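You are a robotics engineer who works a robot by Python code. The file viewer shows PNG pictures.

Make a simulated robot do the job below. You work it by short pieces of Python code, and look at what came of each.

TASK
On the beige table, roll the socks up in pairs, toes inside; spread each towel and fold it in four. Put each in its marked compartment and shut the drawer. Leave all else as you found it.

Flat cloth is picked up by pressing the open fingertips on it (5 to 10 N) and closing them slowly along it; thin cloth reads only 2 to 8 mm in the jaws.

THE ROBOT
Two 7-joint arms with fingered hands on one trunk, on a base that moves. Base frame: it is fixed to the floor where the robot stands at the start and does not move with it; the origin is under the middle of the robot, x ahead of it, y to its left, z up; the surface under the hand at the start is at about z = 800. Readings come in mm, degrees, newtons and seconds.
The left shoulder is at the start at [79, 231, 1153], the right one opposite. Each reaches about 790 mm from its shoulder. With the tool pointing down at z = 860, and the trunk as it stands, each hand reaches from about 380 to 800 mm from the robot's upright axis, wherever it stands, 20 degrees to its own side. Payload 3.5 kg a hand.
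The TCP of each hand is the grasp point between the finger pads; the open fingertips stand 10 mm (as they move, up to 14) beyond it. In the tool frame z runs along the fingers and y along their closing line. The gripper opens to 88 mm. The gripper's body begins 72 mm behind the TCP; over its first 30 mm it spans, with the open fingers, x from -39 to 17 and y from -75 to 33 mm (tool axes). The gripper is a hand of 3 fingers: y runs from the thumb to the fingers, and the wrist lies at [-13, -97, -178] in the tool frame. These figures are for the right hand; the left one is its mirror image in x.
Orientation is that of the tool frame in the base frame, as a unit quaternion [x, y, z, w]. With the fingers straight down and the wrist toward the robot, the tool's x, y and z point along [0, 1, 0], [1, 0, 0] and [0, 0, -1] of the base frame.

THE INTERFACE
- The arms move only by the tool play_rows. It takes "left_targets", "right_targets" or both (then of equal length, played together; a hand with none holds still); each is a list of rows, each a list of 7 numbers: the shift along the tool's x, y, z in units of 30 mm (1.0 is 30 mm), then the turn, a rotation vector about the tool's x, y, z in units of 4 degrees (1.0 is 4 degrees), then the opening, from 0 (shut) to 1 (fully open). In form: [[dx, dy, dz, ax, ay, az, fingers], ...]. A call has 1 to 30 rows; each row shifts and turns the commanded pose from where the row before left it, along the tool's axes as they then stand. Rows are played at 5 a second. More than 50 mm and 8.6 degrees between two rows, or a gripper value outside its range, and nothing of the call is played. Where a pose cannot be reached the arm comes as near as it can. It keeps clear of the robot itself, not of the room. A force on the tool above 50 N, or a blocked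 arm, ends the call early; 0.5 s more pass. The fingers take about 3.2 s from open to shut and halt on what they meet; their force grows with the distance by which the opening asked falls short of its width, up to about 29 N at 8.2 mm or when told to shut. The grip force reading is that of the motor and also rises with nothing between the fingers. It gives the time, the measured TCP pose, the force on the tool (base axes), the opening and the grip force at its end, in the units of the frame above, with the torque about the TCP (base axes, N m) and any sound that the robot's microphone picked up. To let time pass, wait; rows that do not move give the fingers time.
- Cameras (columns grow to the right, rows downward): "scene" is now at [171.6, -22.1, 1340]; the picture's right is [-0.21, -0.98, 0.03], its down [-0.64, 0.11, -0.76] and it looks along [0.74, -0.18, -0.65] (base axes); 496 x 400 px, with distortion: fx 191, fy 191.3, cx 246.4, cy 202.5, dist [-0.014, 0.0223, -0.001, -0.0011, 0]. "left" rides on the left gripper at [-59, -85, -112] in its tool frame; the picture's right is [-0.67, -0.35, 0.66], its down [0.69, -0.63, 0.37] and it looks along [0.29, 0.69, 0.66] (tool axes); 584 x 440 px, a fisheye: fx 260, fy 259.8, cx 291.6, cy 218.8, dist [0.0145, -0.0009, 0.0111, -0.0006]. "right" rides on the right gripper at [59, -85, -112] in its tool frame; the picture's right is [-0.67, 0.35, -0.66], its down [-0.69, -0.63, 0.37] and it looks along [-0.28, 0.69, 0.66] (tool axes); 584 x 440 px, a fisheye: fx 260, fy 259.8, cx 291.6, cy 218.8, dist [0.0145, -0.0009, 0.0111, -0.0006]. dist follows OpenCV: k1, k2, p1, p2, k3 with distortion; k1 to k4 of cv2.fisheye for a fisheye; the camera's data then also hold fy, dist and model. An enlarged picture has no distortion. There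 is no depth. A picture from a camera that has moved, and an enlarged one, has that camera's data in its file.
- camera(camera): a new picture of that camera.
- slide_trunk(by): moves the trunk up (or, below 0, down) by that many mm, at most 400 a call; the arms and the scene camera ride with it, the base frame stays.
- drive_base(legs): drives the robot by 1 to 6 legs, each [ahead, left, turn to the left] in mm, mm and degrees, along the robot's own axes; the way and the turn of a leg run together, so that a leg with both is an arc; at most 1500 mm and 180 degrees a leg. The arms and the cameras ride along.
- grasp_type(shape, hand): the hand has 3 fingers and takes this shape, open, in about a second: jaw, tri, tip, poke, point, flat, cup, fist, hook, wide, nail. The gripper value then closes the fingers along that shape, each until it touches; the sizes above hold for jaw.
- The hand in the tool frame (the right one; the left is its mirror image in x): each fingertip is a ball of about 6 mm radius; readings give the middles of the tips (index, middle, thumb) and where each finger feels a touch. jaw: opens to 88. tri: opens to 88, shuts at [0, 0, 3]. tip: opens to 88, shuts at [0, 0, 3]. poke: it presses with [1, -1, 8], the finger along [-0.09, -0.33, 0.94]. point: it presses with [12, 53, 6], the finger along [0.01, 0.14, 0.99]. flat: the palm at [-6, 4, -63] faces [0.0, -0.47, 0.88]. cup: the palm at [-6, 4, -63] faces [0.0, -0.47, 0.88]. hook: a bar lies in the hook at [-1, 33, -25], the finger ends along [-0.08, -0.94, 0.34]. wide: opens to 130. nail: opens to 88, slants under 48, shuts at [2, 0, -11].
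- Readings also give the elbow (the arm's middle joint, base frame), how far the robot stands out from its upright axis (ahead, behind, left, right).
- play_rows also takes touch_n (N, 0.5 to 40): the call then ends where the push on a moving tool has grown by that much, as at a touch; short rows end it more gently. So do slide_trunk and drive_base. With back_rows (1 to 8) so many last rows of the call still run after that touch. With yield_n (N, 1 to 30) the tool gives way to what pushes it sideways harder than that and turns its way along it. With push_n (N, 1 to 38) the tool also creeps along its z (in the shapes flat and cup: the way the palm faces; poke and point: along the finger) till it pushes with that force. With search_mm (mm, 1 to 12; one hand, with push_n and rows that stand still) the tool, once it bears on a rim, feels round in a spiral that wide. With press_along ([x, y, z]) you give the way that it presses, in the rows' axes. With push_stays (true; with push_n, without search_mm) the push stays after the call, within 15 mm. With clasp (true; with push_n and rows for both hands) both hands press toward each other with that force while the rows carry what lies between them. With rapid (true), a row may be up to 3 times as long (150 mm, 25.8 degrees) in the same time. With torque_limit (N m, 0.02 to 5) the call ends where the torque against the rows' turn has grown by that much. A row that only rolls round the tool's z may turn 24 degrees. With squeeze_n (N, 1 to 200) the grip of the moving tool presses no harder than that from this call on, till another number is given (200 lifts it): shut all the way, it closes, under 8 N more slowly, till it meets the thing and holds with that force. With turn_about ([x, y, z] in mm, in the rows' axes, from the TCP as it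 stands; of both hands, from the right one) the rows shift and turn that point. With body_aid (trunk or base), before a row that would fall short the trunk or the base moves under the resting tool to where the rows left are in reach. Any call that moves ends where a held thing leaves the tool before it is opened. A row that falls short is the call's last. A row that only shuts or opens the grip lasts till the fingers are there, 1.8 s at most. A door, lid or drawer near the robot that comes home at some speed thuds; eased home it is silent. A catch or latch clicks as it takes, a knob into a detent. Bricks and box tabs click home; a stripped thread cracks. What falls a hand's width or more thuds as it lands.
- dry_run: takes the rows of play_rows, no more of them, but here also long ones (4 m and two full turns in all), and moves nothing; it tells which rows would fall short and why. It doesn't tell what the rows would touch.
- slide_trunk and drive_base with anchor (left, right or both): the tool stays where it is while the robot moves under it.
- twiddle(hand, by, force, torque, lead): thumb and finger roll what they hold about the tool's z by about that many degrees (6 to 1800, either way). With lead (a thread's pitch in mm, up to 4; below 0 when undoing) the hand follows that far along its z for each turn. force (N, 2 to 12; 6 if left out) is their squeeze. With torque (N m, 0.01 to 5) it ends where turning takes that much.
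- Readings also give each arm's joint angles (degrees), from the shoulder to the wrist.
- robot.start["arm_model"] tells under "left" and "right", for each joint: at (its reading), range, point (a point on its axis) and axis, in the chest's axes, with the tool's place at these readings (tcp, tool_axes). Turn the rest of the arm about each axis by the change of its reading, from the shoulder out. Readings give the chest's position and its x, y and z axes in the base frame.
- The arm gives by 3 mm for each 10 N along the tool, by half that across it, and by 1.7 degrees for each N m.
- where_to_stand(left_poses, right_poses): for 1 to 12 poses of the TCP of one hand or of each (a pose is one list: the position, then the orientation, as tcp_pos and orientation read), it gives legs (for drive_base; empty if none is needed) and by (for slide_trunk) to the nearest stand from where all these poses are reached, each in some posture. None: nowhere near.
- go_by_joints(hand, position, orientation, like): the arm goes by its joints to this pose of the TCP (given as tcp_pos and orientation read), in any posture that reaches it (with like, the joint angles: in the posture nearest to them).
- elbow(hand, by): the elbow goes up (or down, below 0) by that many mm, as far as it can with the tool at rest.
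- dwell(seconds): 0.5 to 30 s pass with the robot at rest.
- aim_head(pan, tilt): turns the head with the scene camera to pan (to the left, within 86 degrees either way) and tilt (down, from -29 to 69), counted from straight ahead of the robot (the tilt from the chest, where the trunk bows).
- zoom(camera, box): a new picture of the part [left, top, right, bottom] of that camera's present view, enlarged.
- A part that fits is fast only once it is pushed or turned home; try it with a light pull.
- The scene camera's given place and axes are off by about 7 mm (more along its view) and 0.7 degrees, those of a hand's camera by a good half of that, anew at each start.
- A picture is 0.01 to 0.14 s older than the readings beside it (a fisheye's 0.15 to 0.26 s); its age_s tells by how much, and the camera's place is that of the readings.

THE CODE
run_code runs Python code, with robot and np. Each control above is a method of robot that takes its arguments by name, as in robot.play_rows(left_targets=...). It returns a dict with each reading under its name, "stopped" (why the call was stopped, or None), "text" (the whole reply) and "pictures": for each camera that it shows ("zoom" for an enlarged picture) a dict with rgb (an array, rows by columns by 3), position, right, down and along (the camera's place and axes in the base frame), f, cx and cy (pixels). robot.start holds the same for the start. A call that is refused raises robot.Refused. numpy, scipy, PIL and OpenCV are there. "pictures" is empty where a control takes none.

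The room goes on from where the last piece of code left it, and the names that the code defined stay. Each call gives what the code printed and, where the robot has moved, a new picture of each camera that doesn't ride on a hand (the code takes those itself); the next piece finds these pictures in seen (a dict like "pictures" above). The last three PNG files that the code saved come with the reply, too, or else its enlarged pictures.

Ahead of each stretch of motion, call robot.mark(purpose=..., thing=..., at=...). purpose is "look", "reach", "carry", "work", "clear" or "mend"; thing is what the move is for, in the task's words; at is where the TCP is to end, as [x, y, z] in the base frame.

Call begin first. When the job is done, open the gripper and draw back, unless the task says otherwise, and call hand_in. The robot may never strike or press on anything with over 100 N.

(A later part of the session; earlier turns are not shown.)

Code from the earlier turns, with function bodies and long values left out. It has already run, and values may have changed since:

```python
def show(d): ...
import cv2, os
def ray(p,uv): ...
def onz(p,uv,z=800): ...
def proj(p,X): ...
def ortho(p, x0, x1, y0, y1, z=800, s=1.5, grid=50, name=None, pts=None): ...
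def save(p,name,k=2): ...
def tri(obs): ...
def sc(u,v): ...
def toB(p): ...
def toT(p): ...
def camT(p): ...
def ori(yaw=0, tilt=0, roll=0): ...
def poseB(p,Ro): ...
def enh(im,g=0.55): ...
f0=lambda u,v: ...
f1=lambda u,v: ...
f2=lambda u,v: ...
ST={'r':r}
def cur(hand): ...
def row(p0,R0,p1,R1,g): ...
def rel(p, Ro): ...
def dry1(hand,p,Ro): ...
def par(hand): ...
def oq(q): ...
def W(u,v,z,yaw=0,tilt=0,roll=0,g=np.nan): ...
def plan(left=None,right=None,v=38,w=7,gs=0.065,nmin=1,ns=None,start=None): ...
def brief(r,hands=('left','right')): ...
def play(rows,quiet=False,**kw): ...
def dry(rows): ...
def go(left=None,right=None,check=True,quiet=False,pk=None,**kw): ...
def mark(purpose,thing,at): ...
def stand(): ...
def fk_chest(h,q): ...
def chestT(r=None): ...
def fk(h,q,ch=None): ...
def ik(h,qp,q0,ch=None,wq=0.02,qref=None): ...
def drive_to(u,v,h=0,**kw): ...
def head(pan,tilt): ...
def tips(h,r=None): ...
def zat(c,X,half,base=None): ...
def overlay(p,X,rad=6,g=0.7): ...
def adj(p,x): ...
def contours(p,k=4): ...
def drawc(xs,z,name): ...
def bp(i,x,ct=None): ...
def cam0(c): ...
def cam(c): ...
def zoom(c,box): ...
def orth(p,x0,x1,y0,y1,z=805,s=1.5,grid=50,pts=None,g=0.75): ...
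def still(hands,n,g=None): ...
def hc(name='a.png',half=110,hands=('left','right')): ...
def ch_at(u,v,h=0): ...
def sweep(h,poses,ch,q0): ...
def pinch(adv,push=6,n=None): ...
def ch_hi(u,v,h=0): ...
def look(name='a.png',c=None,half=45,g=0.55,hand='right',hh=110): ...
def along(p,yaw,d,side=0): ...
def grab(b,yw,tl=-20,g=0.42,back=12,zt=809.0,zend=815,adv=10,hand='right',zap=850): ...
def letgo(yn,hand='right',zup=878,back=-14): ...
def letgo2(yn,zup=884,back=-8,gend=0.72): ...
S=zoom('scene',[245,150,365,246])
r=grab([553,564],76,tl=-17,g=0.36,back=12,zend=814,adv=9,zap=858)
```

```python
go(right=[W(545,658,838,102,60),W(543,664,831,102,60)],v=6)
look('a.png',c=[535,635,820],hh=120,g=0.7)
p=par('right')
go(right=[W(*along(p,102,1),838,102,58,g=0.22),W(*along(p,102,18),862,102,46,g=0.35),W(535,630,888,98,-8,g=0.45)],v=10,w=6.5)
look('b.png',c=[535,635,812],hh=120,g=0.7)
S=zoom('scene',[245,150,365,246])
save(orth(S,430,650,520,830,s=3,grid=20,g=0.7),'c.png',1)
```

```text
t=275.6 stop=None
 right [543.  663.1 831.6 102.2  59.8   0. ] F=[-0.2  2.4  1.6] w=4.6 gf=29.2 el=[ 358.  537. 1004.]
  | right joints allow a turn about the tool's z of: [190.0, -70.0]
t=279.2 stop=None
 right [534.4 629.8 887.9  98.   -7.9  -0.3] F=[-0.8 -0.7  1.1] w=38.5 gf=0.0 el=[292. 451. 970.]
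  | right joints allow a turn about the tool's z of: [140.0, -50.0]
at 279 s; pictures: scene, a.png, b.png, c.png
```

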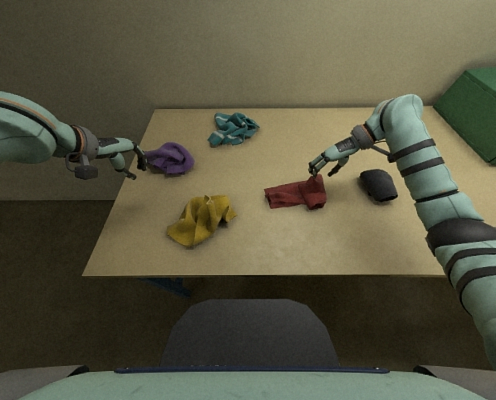

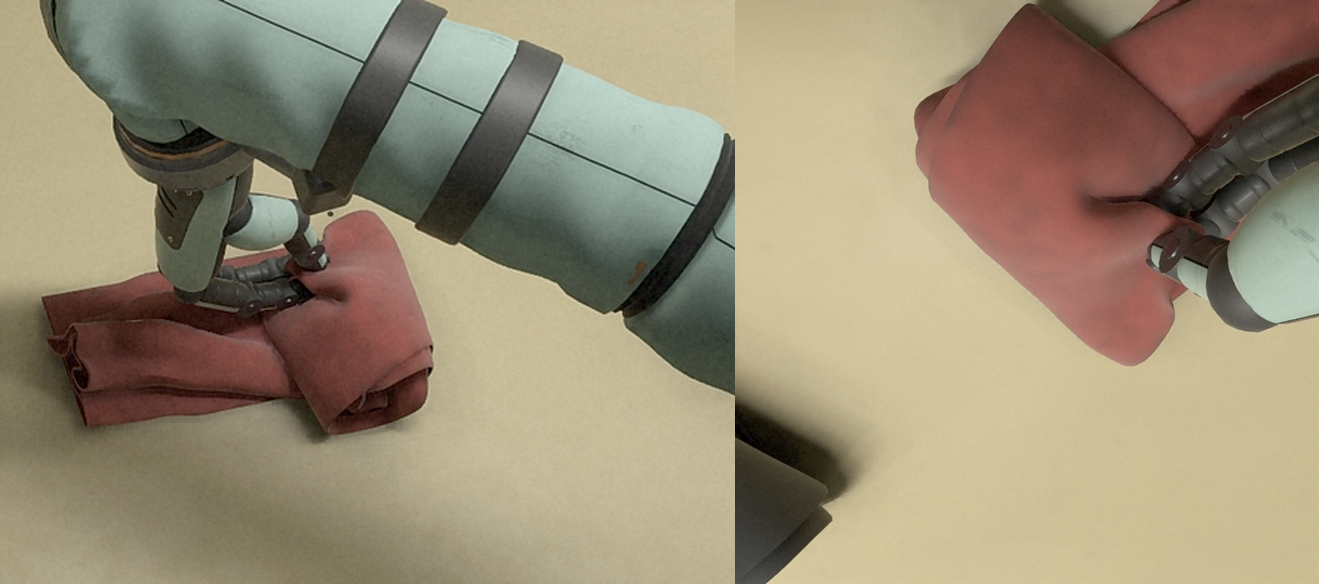

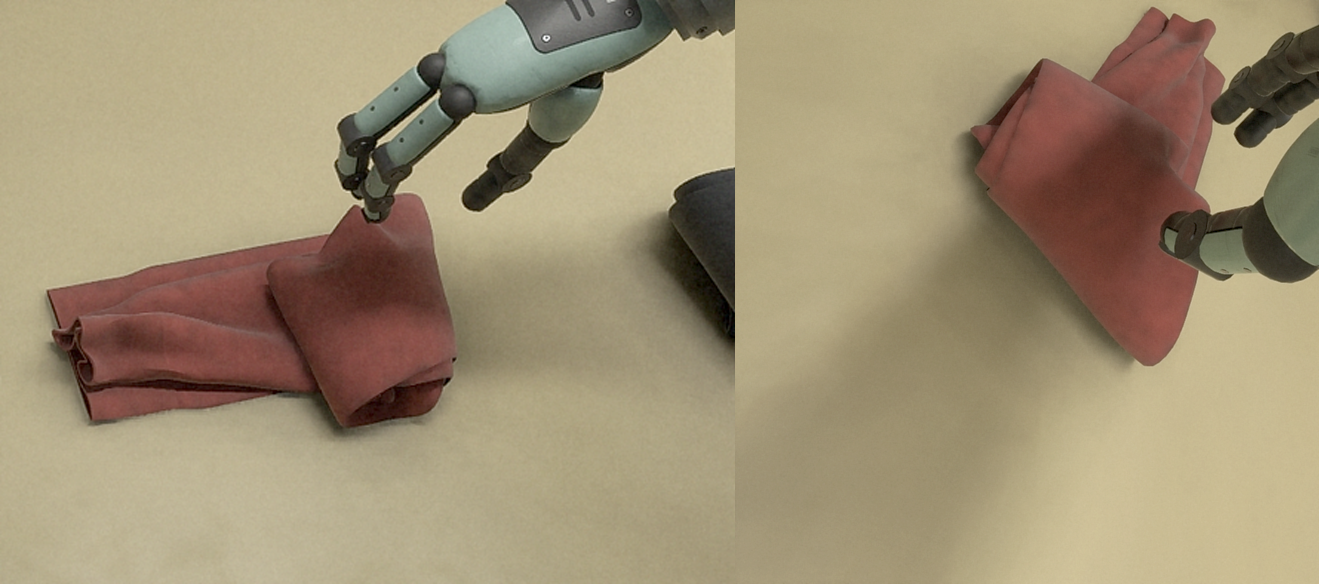

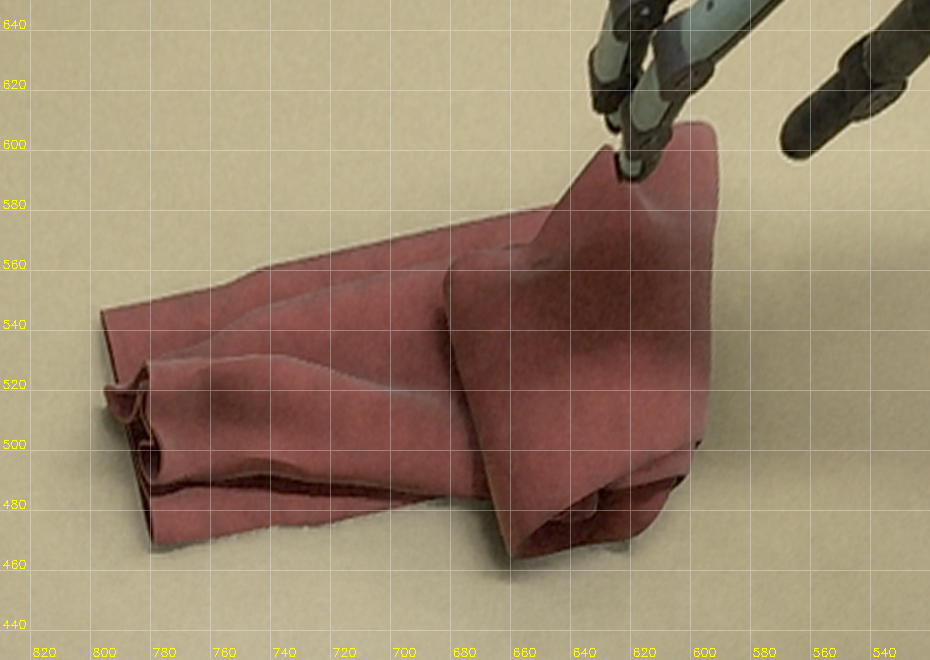

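```python
z1=zat('scene',[505,420,820],18); z2=zat('scene',[480,635,820],18)
save(np.hstack([enh(z1['rgb'],.4),enh(z2['rgb'],.5)]),'a.png',1.4)
z=zat('left',[540,640,820],30); save(enh(z['rgb'],.6),'b.png',1.2)
```

```text
at 279 s; pictures: a.png, b.png
```

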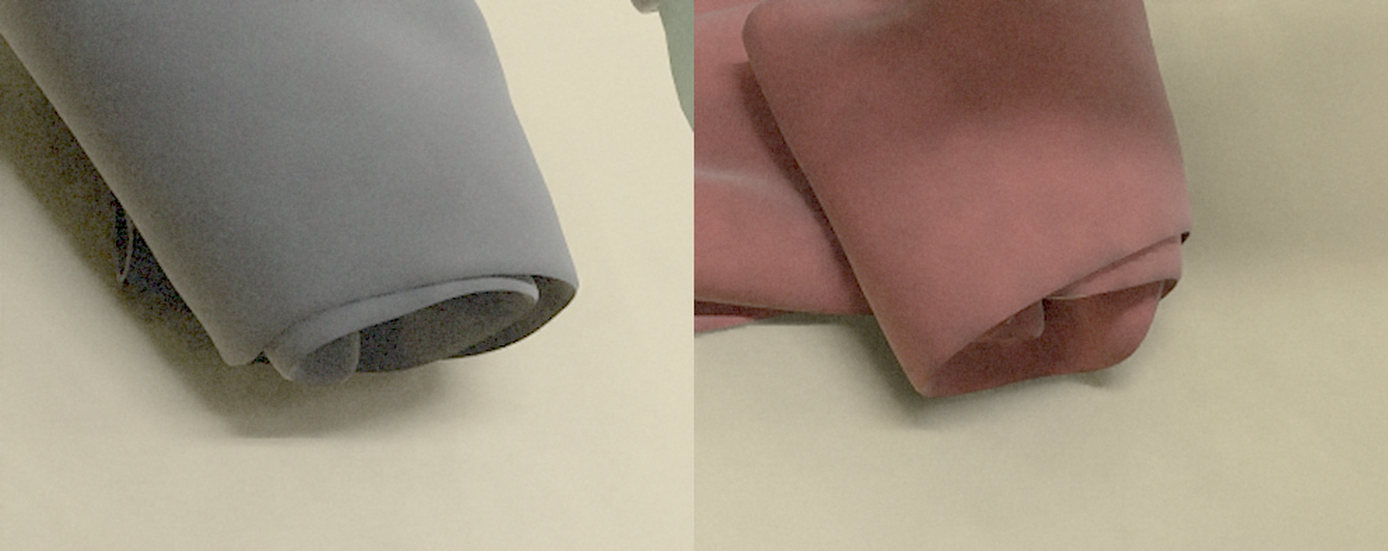

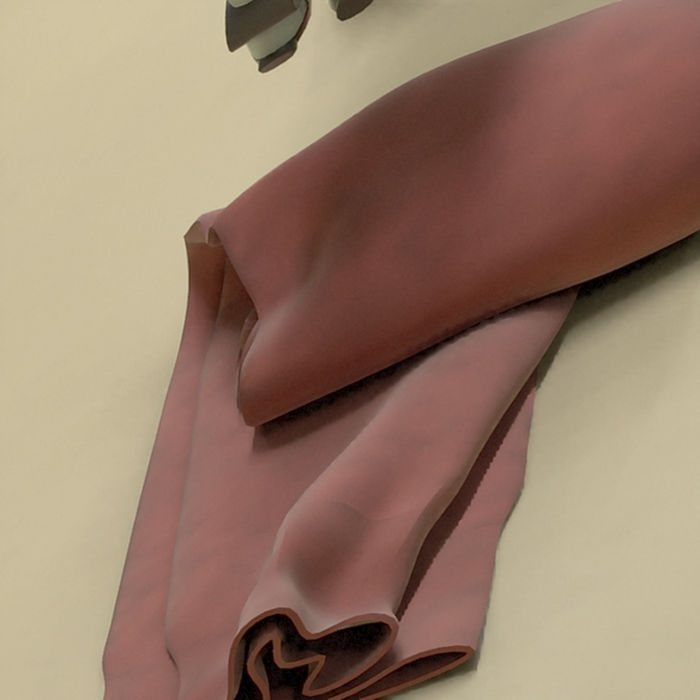

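```python
mark('mend','red socks',[470,520,860])
c=np.array([502,662.]);yw=100
go(right=[W(*c,862,yw,8,g=0.52),W(*c,823,yw,8,g=0.52),W(*c,823,yw,8,g=0.52),W(*along(c,yw,-3),820,yw,8,g=0),W(*along(c,yw,-3),820,yw,8,g=0)],v=[16,9,9,9,9],gs=0.055,ns=[0,0,1,0,2])
look('a.png',c=[515,650,820],hh=120,g=0.7)
if ST['r']['right_grasp_force']>20:
    go(right=[W(505,645,850,96,8),W(503,590,885,72,5),W(478,530,872,52,0)],v=12,w=6.5)
    look('b.png',c=[505,580,830],hh=150,g=0.7,half=55)
```

```text
t=284.2 stop=None
 right [502.7 659.4 821.5  99.8   8.1   0. ] F=[-1.   0.5  5.5] w=8.6 gf=29.0 el=[277. 467. 939.]
  | left_mean force: [-0.48, 1.59, 1.13]
  | right_mean force: [-0.7, 0.59, 5.39]
  | right joints allow a turn about the tool's z of: [160.0, -200.0]
t=288.8 stop=None
 right [477.9 530.2 869.7  52.1   0.1   0.2] F=[ 0.4 -0.7  0.6] w=4.6 gf=29.4 el=[168. 384. 942.]
  | right joints allow a turn about the tool's z of: [100.0, -240.0]
at 289 s; pictures: scene, a.png, b.png
```

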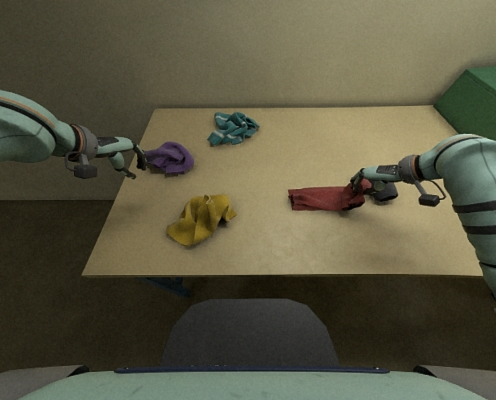

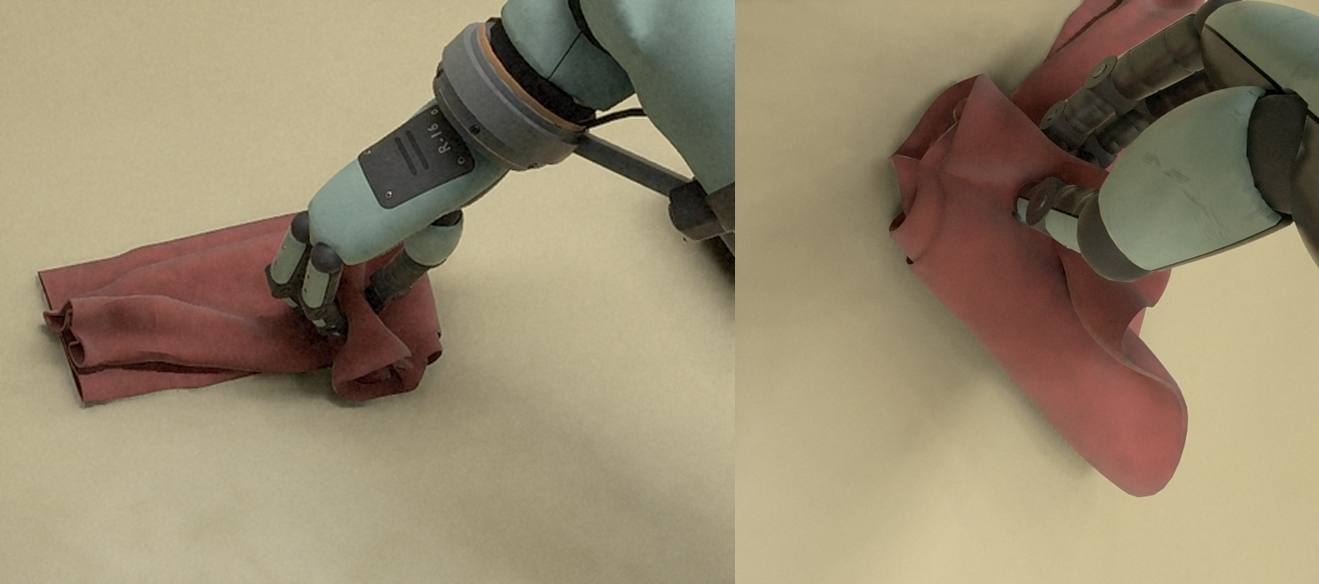

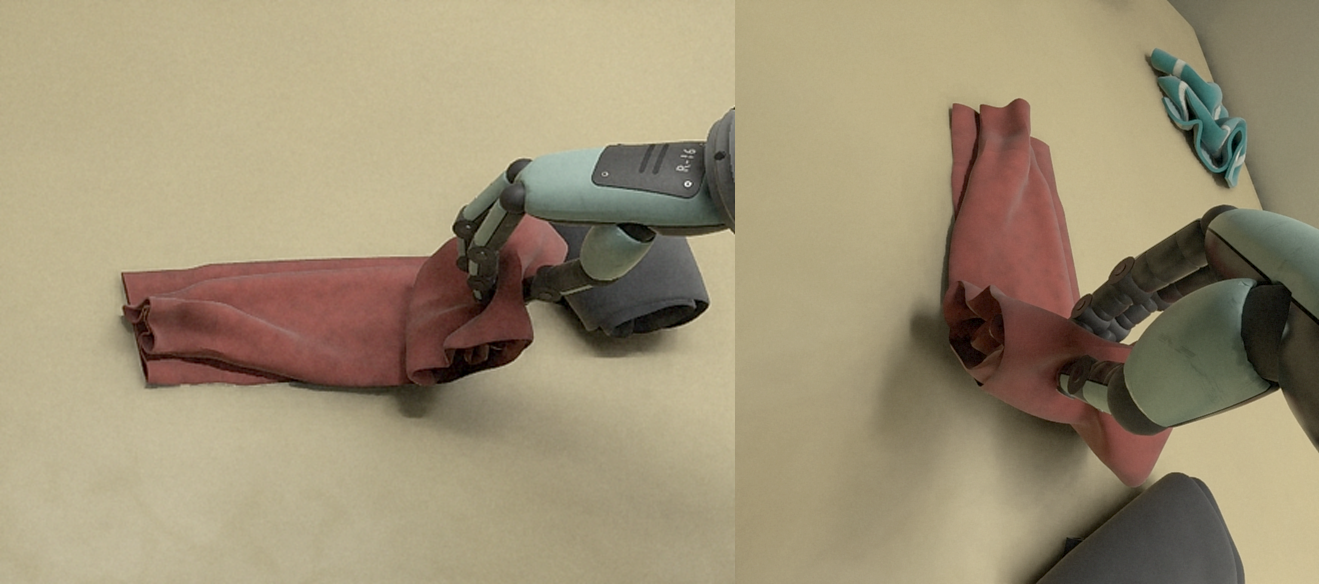

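```python
z1=zat('scene',[490,555,840],22); z2=zat('left',[495,555,840],22)
save(np.hstack([cv2.resize(enh(z1['rgb'],.5),(735,584)),enh(z2['rgb'],.6)]),'a.png',1)
z=zat('right',[485,565,845],50); save(enh(z['rgb'],.5),'b.png',1.2)
```

```text
at 289 s; pictures: a.png, b.png
```

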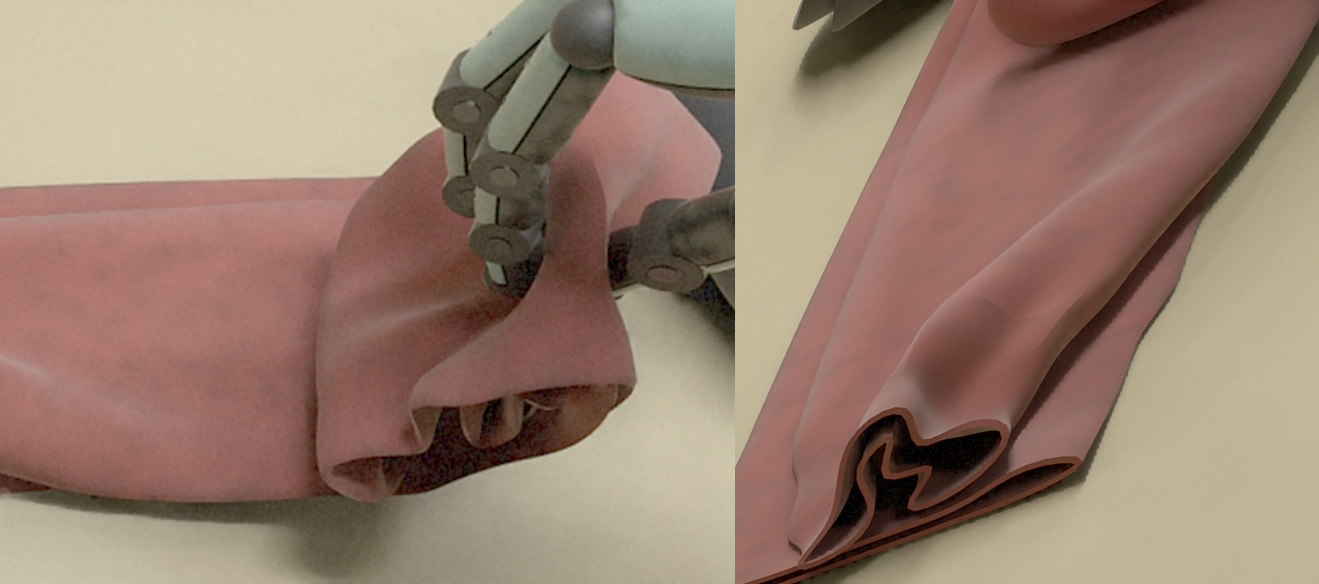

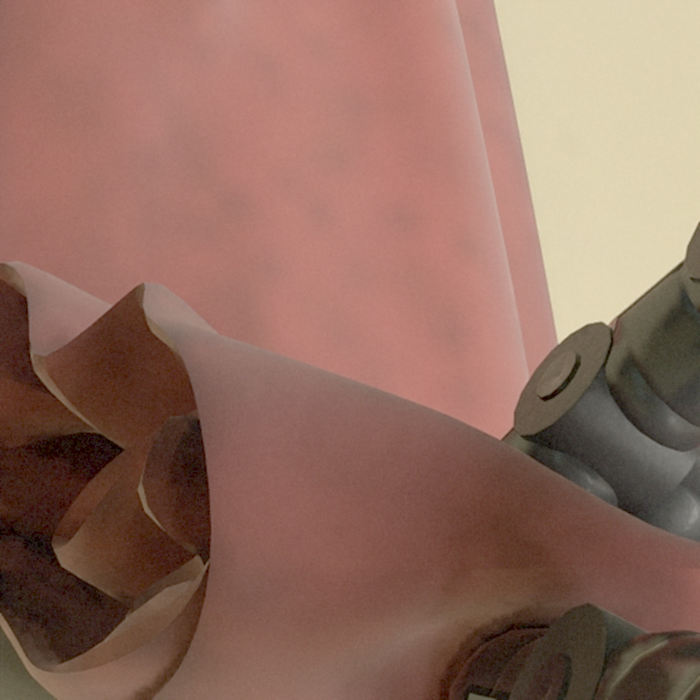

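```python
S=zoom('scene',[265,150,405,262])
save(orth(S,380,640,380,780,s=2.4,grid=20,g=0.7),'c.png',1)
```

```text
at 289 s; pictures: c.png
```

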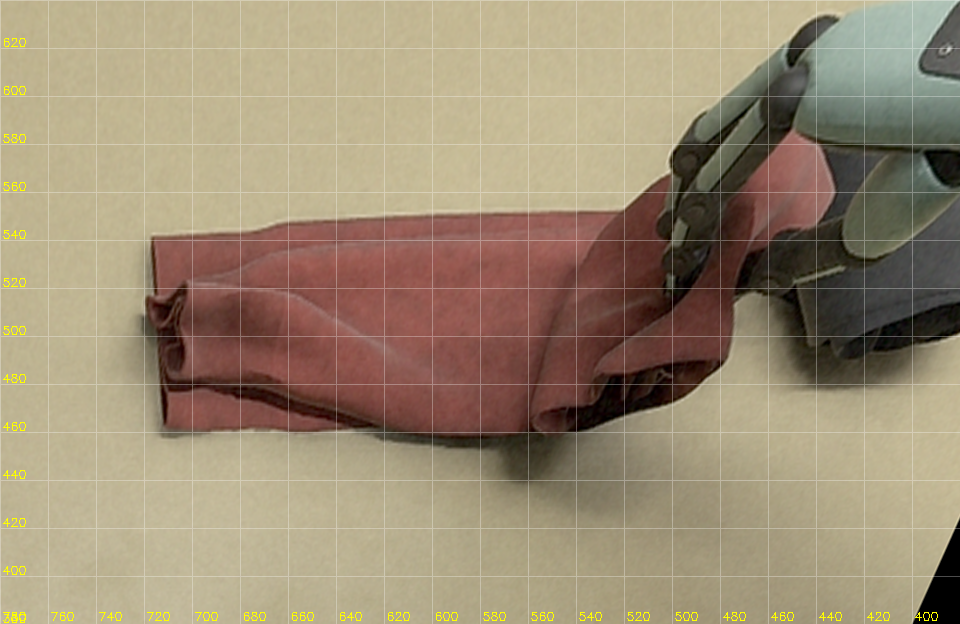

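```python
mark('mend','red socks',[527,790,812])
go(left=[W(500,740,880,-65,-10,g=0.0),W(502,690,816,-70,-10,g=0.0)],v=[38,14])
r=play(still(['left'],6),push_n=5,quiet=True)
pl_=par('left');pr_=par('right');print(pl_)
go(left=[W(527,790,pl_[2]-1,-70,-10)],right=[W(498,618,838,60,0)],v=12)
r=play(still(['left'],3),push_n=7,push_stays=True,quiet=True)
go(right=[W(498,618,838,60,0,g=0.45),W(505,640,880,70,0,g=0.3)],v=12)
look('a.png',c=[515,650,812],hh=140,g=0.7,half=55)
S=zoom('scene',[235,150,375,262])
save(orth(S,380,640,460,860,s=2.4,grid=20,g=0.7),'c.png',1)
```

```text
t=294.0 stop=None
 left [501.9 690.3 815.7 -70.2  -9.7   0.2] F=[-0.3  0.7  2.5] w=0.0 gf=28.3 el=[ 367. 1083.  996.]
  | left joints allow a turn about the tool's z of: [70.0, -90.0]
[502.5 689.8 812.6 -70.2  -9.7   0.2   0. ]
t=297.6 stop=None
 left [526.7 790.4 812.2 -70.1 -10.4  -0.1] F=[-0.4 -0.5  5.7] w=0.0 gf=29.7 el=[ 357. 1166. 1001.]
 right [497.9 618.3 837.8  59.9   0.   -0.3] F=[0.3 0.  0.9] w=0.9 gf=29.0 el=[207. 432. 914.]
  | left joints allow a turn about the tool's z of: [90.0, -120.0]
  | right joints allow a turn about the tool's z of: [140.0, -240.0]
t=302.0 stop=None
 right [505.5 640.4 880.5  70.2   0.1   0.2] F=[-0.3 -0.7  1.2] w=25.5 gf=0.0 el=[247. 431. 942.]
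  | left_still pressing with: 7
  | right joints allow a turn about the tool's z of: [100.0, -90.0]
at 302 s; pictures: scene, a.png, c.png
```

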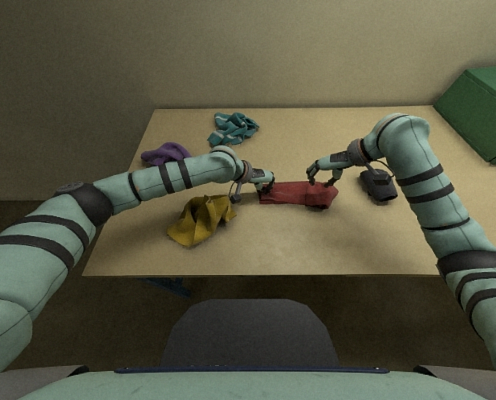

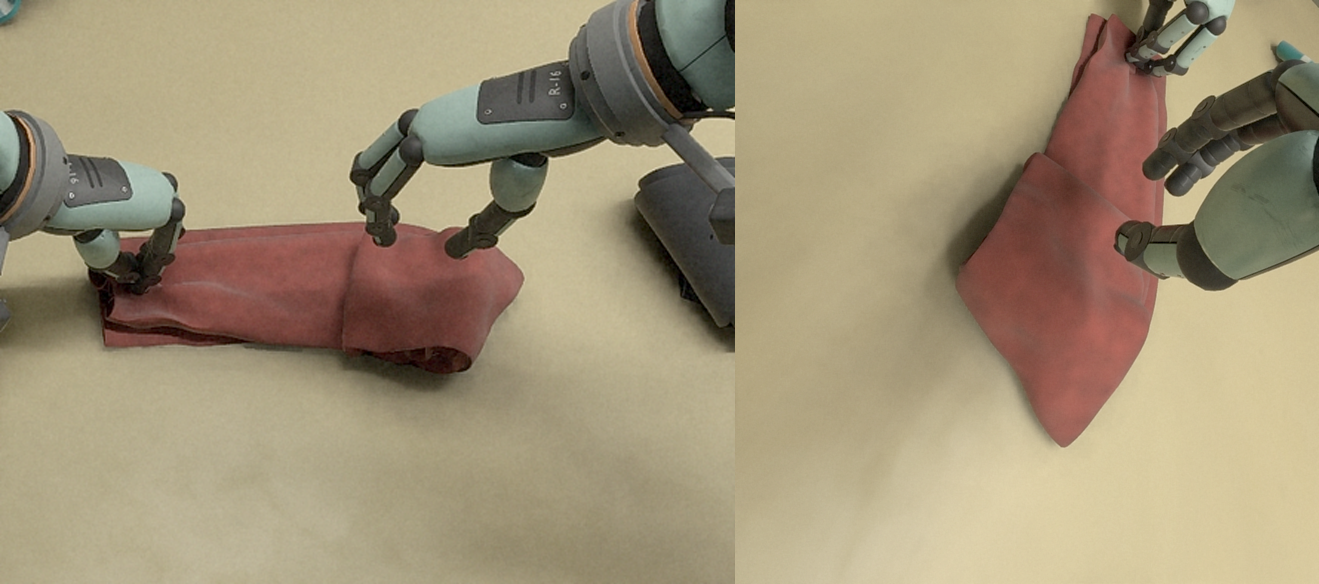

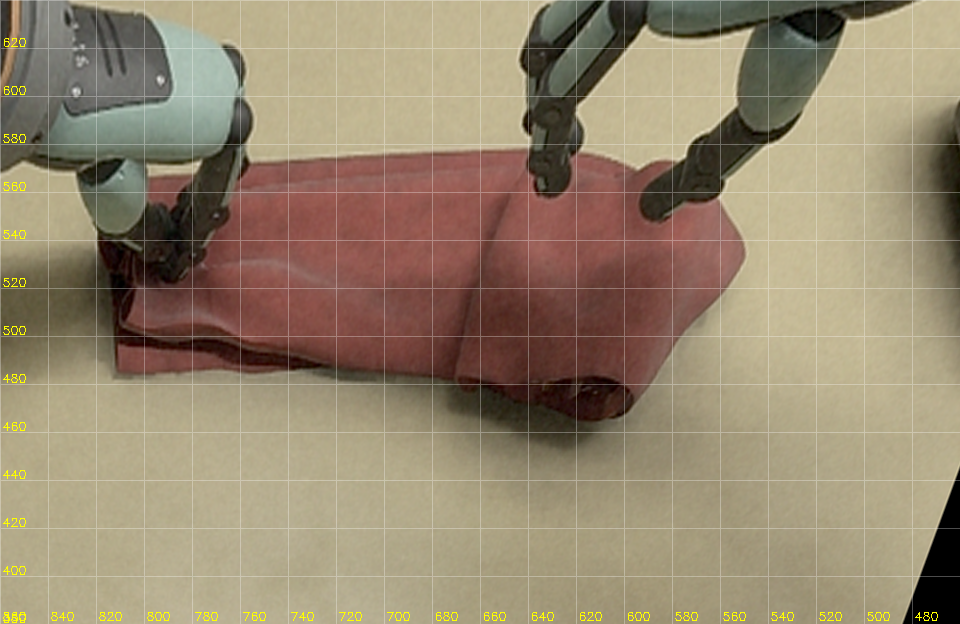

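```python
mark('mend','red socks',[375,478,816])
go(right=[W(528,684,850,80,10,g=0.0),W(528,684,816.5,80,10,g=0)],v=[14,10])
go(right=[W(530,620,816.5,72,10),W(508,575,816.5,50,10),W(470,546,816.5,38,10)],v=11)
look('a.png',c=[480,560,812],hh=140,g=0.7,half=55)
```

```text
t=304.1 stop=None
 right [527.5 683.7 816.1  79.7  10.   -0.2] F=[ 0.1 -0.4  1. ] w=0.0 gf=28.7 el=[283. 484. 933.]
  | left_still pressing with: 7
  | right joints allow a turn about the tool's z of: [150.0, -170.0]
t=307.6 stop=None
 right [471.1 545.2 817.3  38.1   9.9  -0.1] F=[-0.2  0.6  1.6] w=0.0 gf=29.2 el=[169. 394. 931.]
  | left_still pressing with: 7
  | right joints allow a turn about the tool's z of: [140.0, -250.0]
at 308 s; pictures: scene, a.png
```

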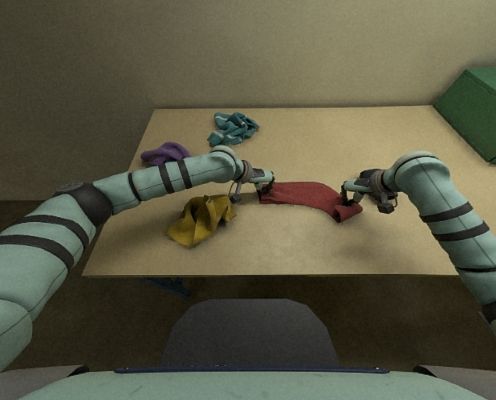

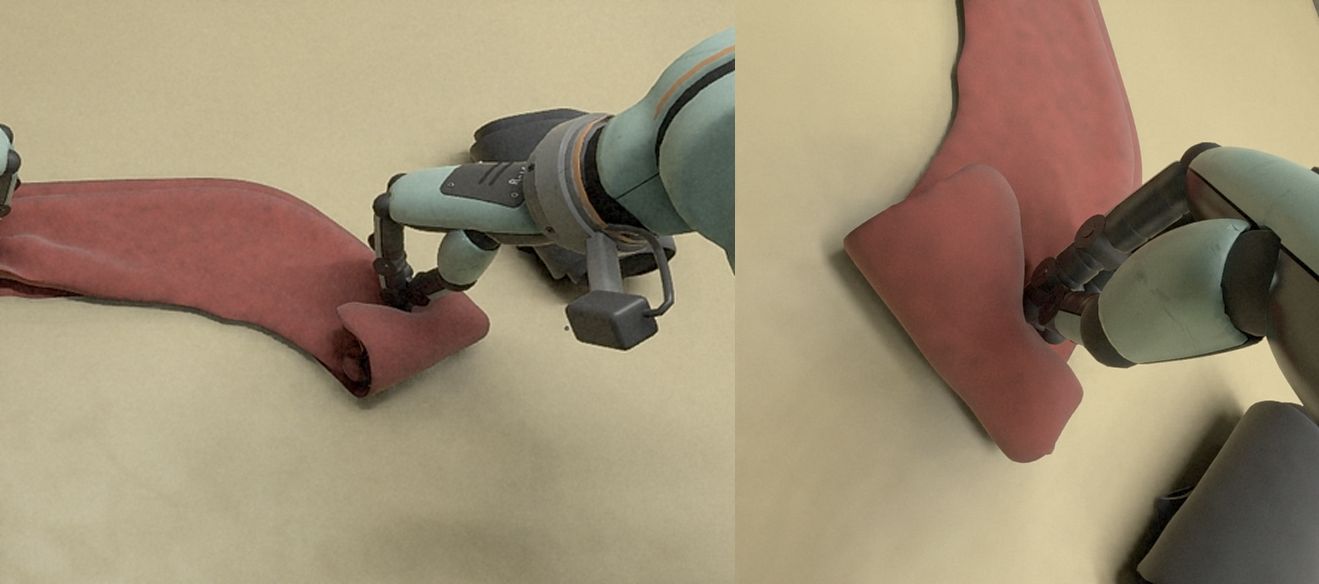

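```python
p=par('right')
go(right=[W(*along(p,38,8),832,38,10,g=0.0),W(*along(p,38,0),860,36,0,g=0.2),W(*along(p,38,-25),868,35,-12,g=0.42)],v=10)
look('a.png',c=[445,530,812],hh=120,g=0.7)
S=zoom('scene',[285,160,405,256])
save(orth(S,380,620,450,710,s=3,grid=20,g=0.7),'c.png',1)
```

```text
t=313.2 stop=None
 right [451.6 530.8 867.9  35.  -11.6   0.2] F=[ 0.3 -1.4  0.4] w=36.3 gf=0.1 el=[ 92. 402. 905.]
  | left_still pressing with: 7
  | right joints allow a turn about the tool's z of: [130.0, -250.0]
at 313 s; pictures: scene, a.png, c.png
```

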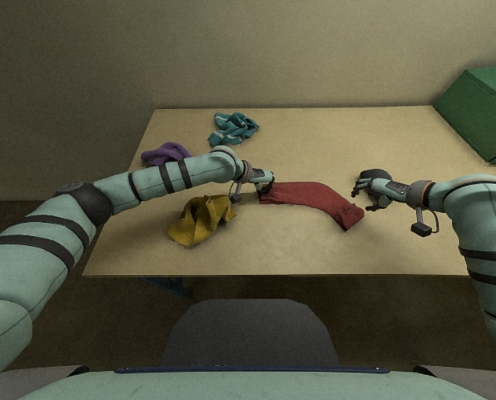

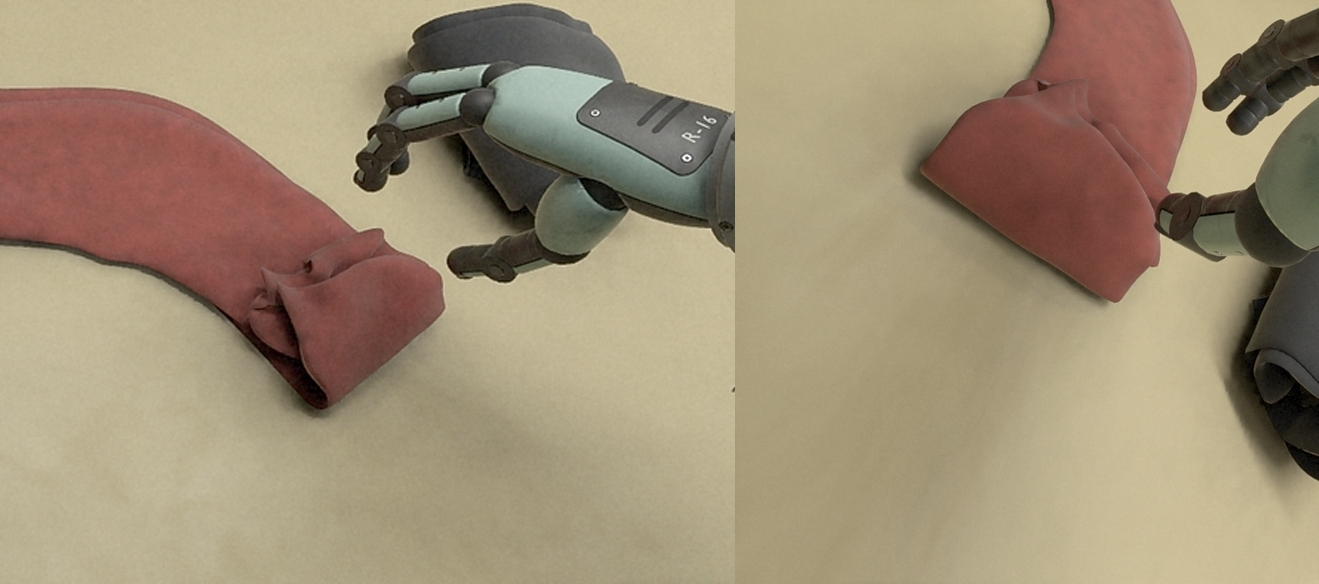

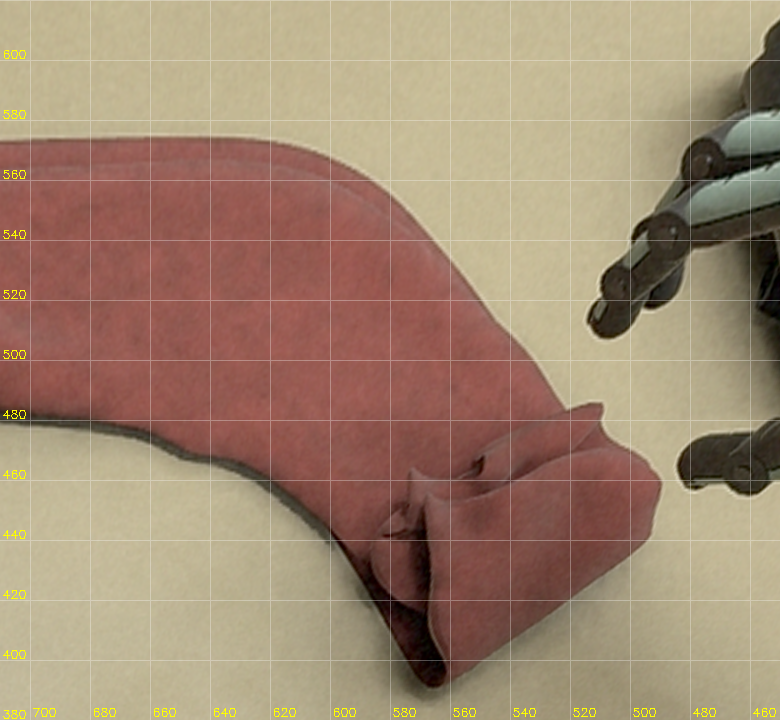

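```python
def flip(b,y0,yc,carry,g=0.42,tl=-18,zend=815,zl=832,apex=850,adv=9,zap=858,side=0,tag='',left=None):
    r=grab(b,y0,tl=tl,g=g,back=12,zend=zend,adv=adv,zap=zap)
    look('a.png',c=[*along(b,y0,25),815],hh=120,g=0.7)
    if r['right_grasp_force']<20: print('weak grip'); return
    p0=par('right'); y1=2*yc-y0
    go(right=[W(*along(p0,yc,0.09*carry),817+0.5*(apex-817),y0+0.1*(y1-y0),4),W(*along(p0,yc,0.5*carry,side/2),apex,yc,34),W(*along(p0,yc,carry,side),zl,y1,60)],left=left,v=9 if left is None else 14,w=6.5)
    look('b.png',c=[*along(p0,yc,carry-20),818],hh=120,g=0.7)
mark('work','red socks',[487,585,832])
flip([417,528],36,42,78,g=0.40,tl=-16,zend=814.5,zl=831,apex=849)
```

```text
t=317.4 stop=None
 right [432.1 539.1 815.9  35.8 -16.4  -0.1] F=[ 1.2 -2.3  3.5] w=6.6 gf=28.7 el=[ 49. 447. 871.]
  | left_mean force: [-0.96, -0.1, 6.62]
  | left_still pressing with: 7
  | right_mean force: [0.75, -2.34, 3.38]
  | right joints allow a turn about the tool's z of: [80.0, -240.0]
t=320.6 stop=None
 right [490.2 592.3 830.   48.4  60.3  -0. ] F=[0.5 1.3 2.8] w=5.3 gf=28.6 el=[ 349.  480. 1032.]
  | left_still pressing with: 7
  | right joints allow a turn about the tool's z of: [80.0, -50.0]
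at 321 s; pictures: scene, a.png, b.png
```

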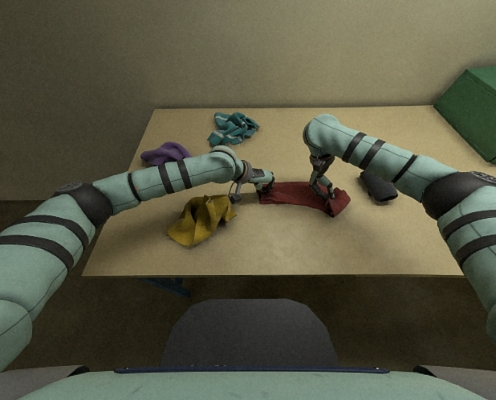

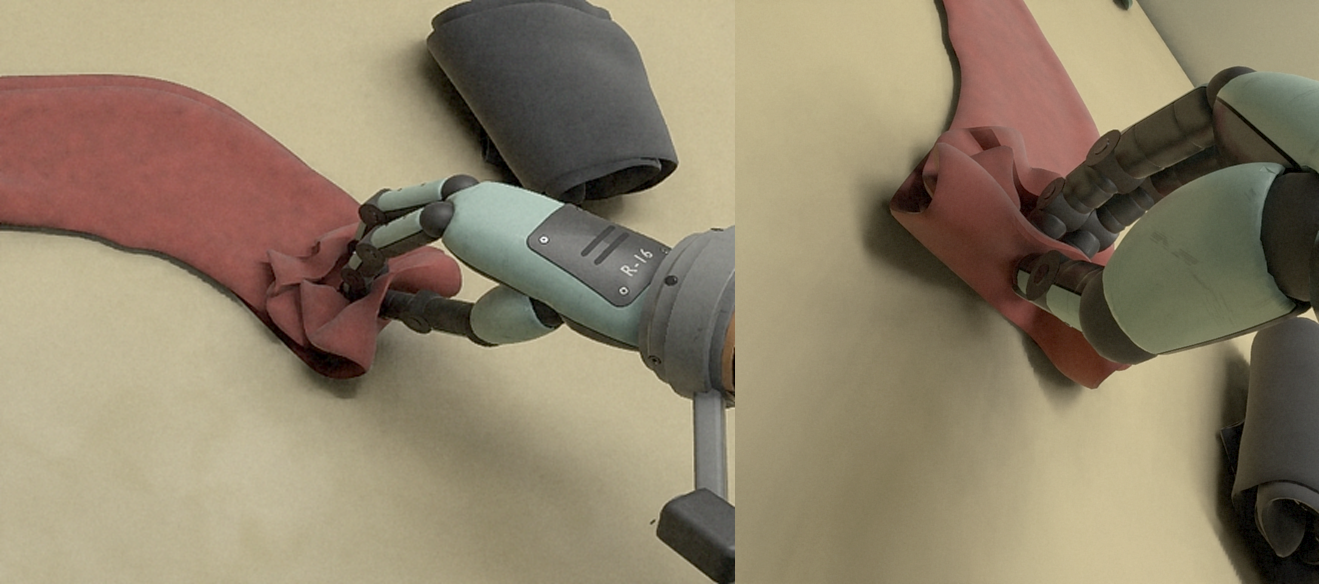

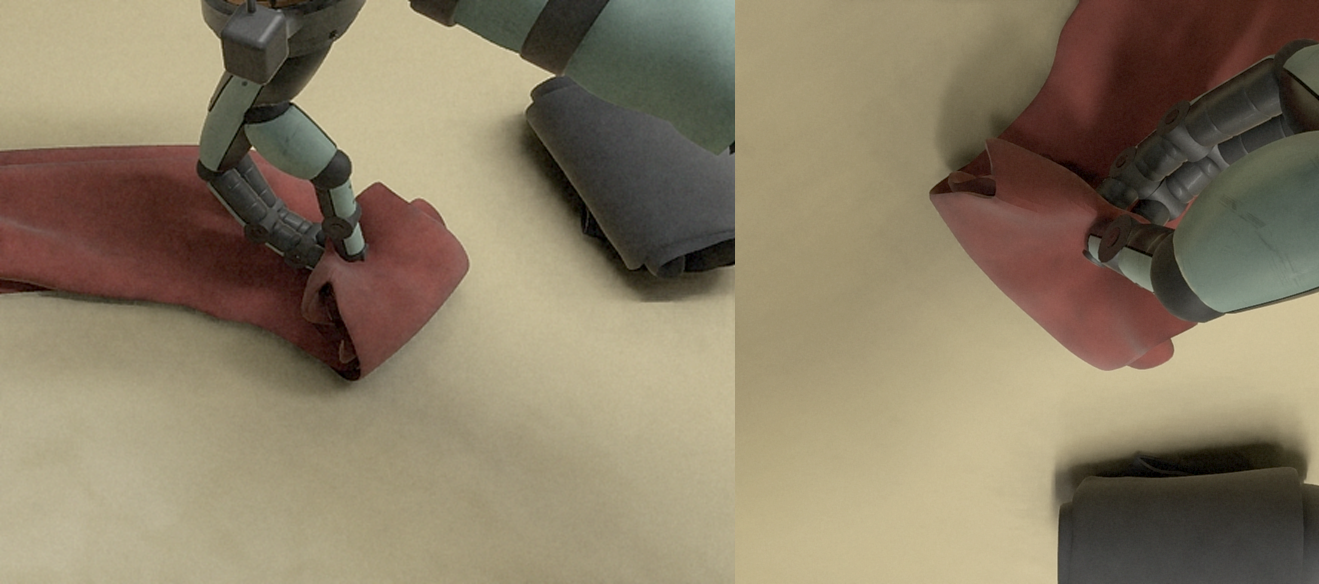

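```python
letgo(48,zup=876,back=-26)
look(c=[480,580,812],hh=120,g=0.7)
S=zoom('scene',[268,155,388,251])
save(orth(S,390,630,480,740,s=3,grid=20,g=0.7),'b.png',1)
```

```text
t=324.3 stop=None
 right [473.3 572.1 875.8  47.9  -8.5   0.2] F=[ 0.4 -0.8  1.2] w=39.2 gf=0.1 el=[149. 398. 920.]
  | left_still pressing with: 7
  | right joints allow a turn about the tool's z of: [130.0, -250.0]
at 324 s; pictures: scene, a.png, b.png
```

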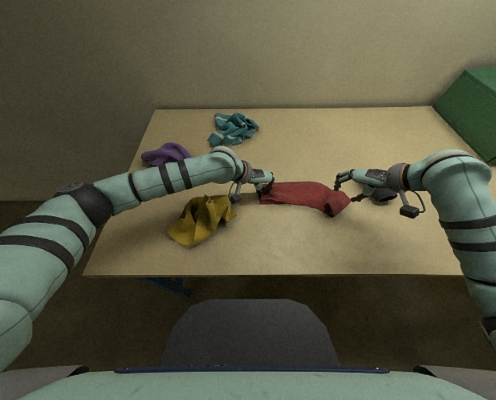

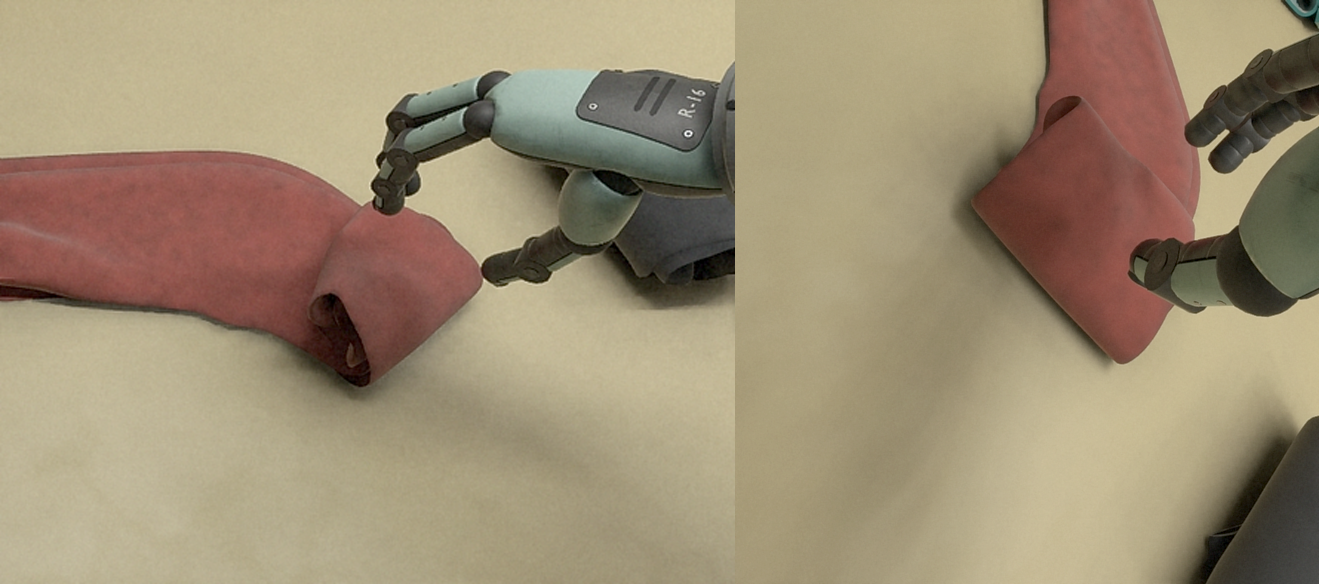

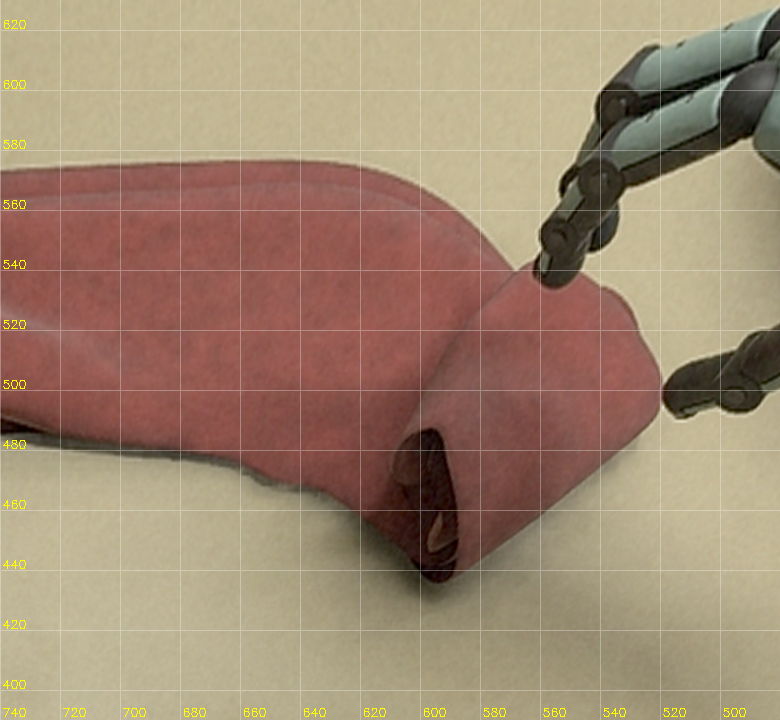

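```python
mark('work','red socks',[525,635,833])
flip([464,555],41,55,82,g=0.42,tl=-19,zend=815,zl=833,apex=853)
letgo(60,zup=878,back=-26)
look('a.png',c=[515,620,812],hh=120,g=0.7)
S=zoom('scene',[255,150,375,246])
save(orth(S,410,650,510,770,s=3,grid=20,g=0.7),'c.png',1)
```

```text
t=328.6 stop=None
 right [477.7 567.7 816.5  41.2 -18.7  -0.1] F=[-0.4 -3.4  5.5] w=10.8 gf=29.1 el=[ 98. 452. 868.]
  | left_mean force: [-0.27, 0.58, 6.75]
  | left_still pressing with: 7
  | right_mean force: [-0.9, -3.32, 5.41]
  | right joints allow a turn about the tool's z of: [80.0, -230.0]
t=332.5 stop=None
 right [526.  634.4 830.3  68.7  59.9   0.1] F=[-0.9  2.4  3.9] w=1.3 gf=29.2 el=[ 365.  530. 1025.]
  | left_still pressing with: 7
  | right joints allow a turn about the tool's z of: [70.0, -50.0]
t=336.9 stop=None
 right [516.3 609.8 878.7  59.9  -7.8  -0.1] F=[0.8 0.3 1.1] w=39.2 gf=0.1 el=[214. 424. 925.]
  | left_still pressing with: 7
  | right joints allow a turn about the tool's z of: [140.0, -230.0]
at 337 s; pictures: scene, b.png, a.png, c.png
```

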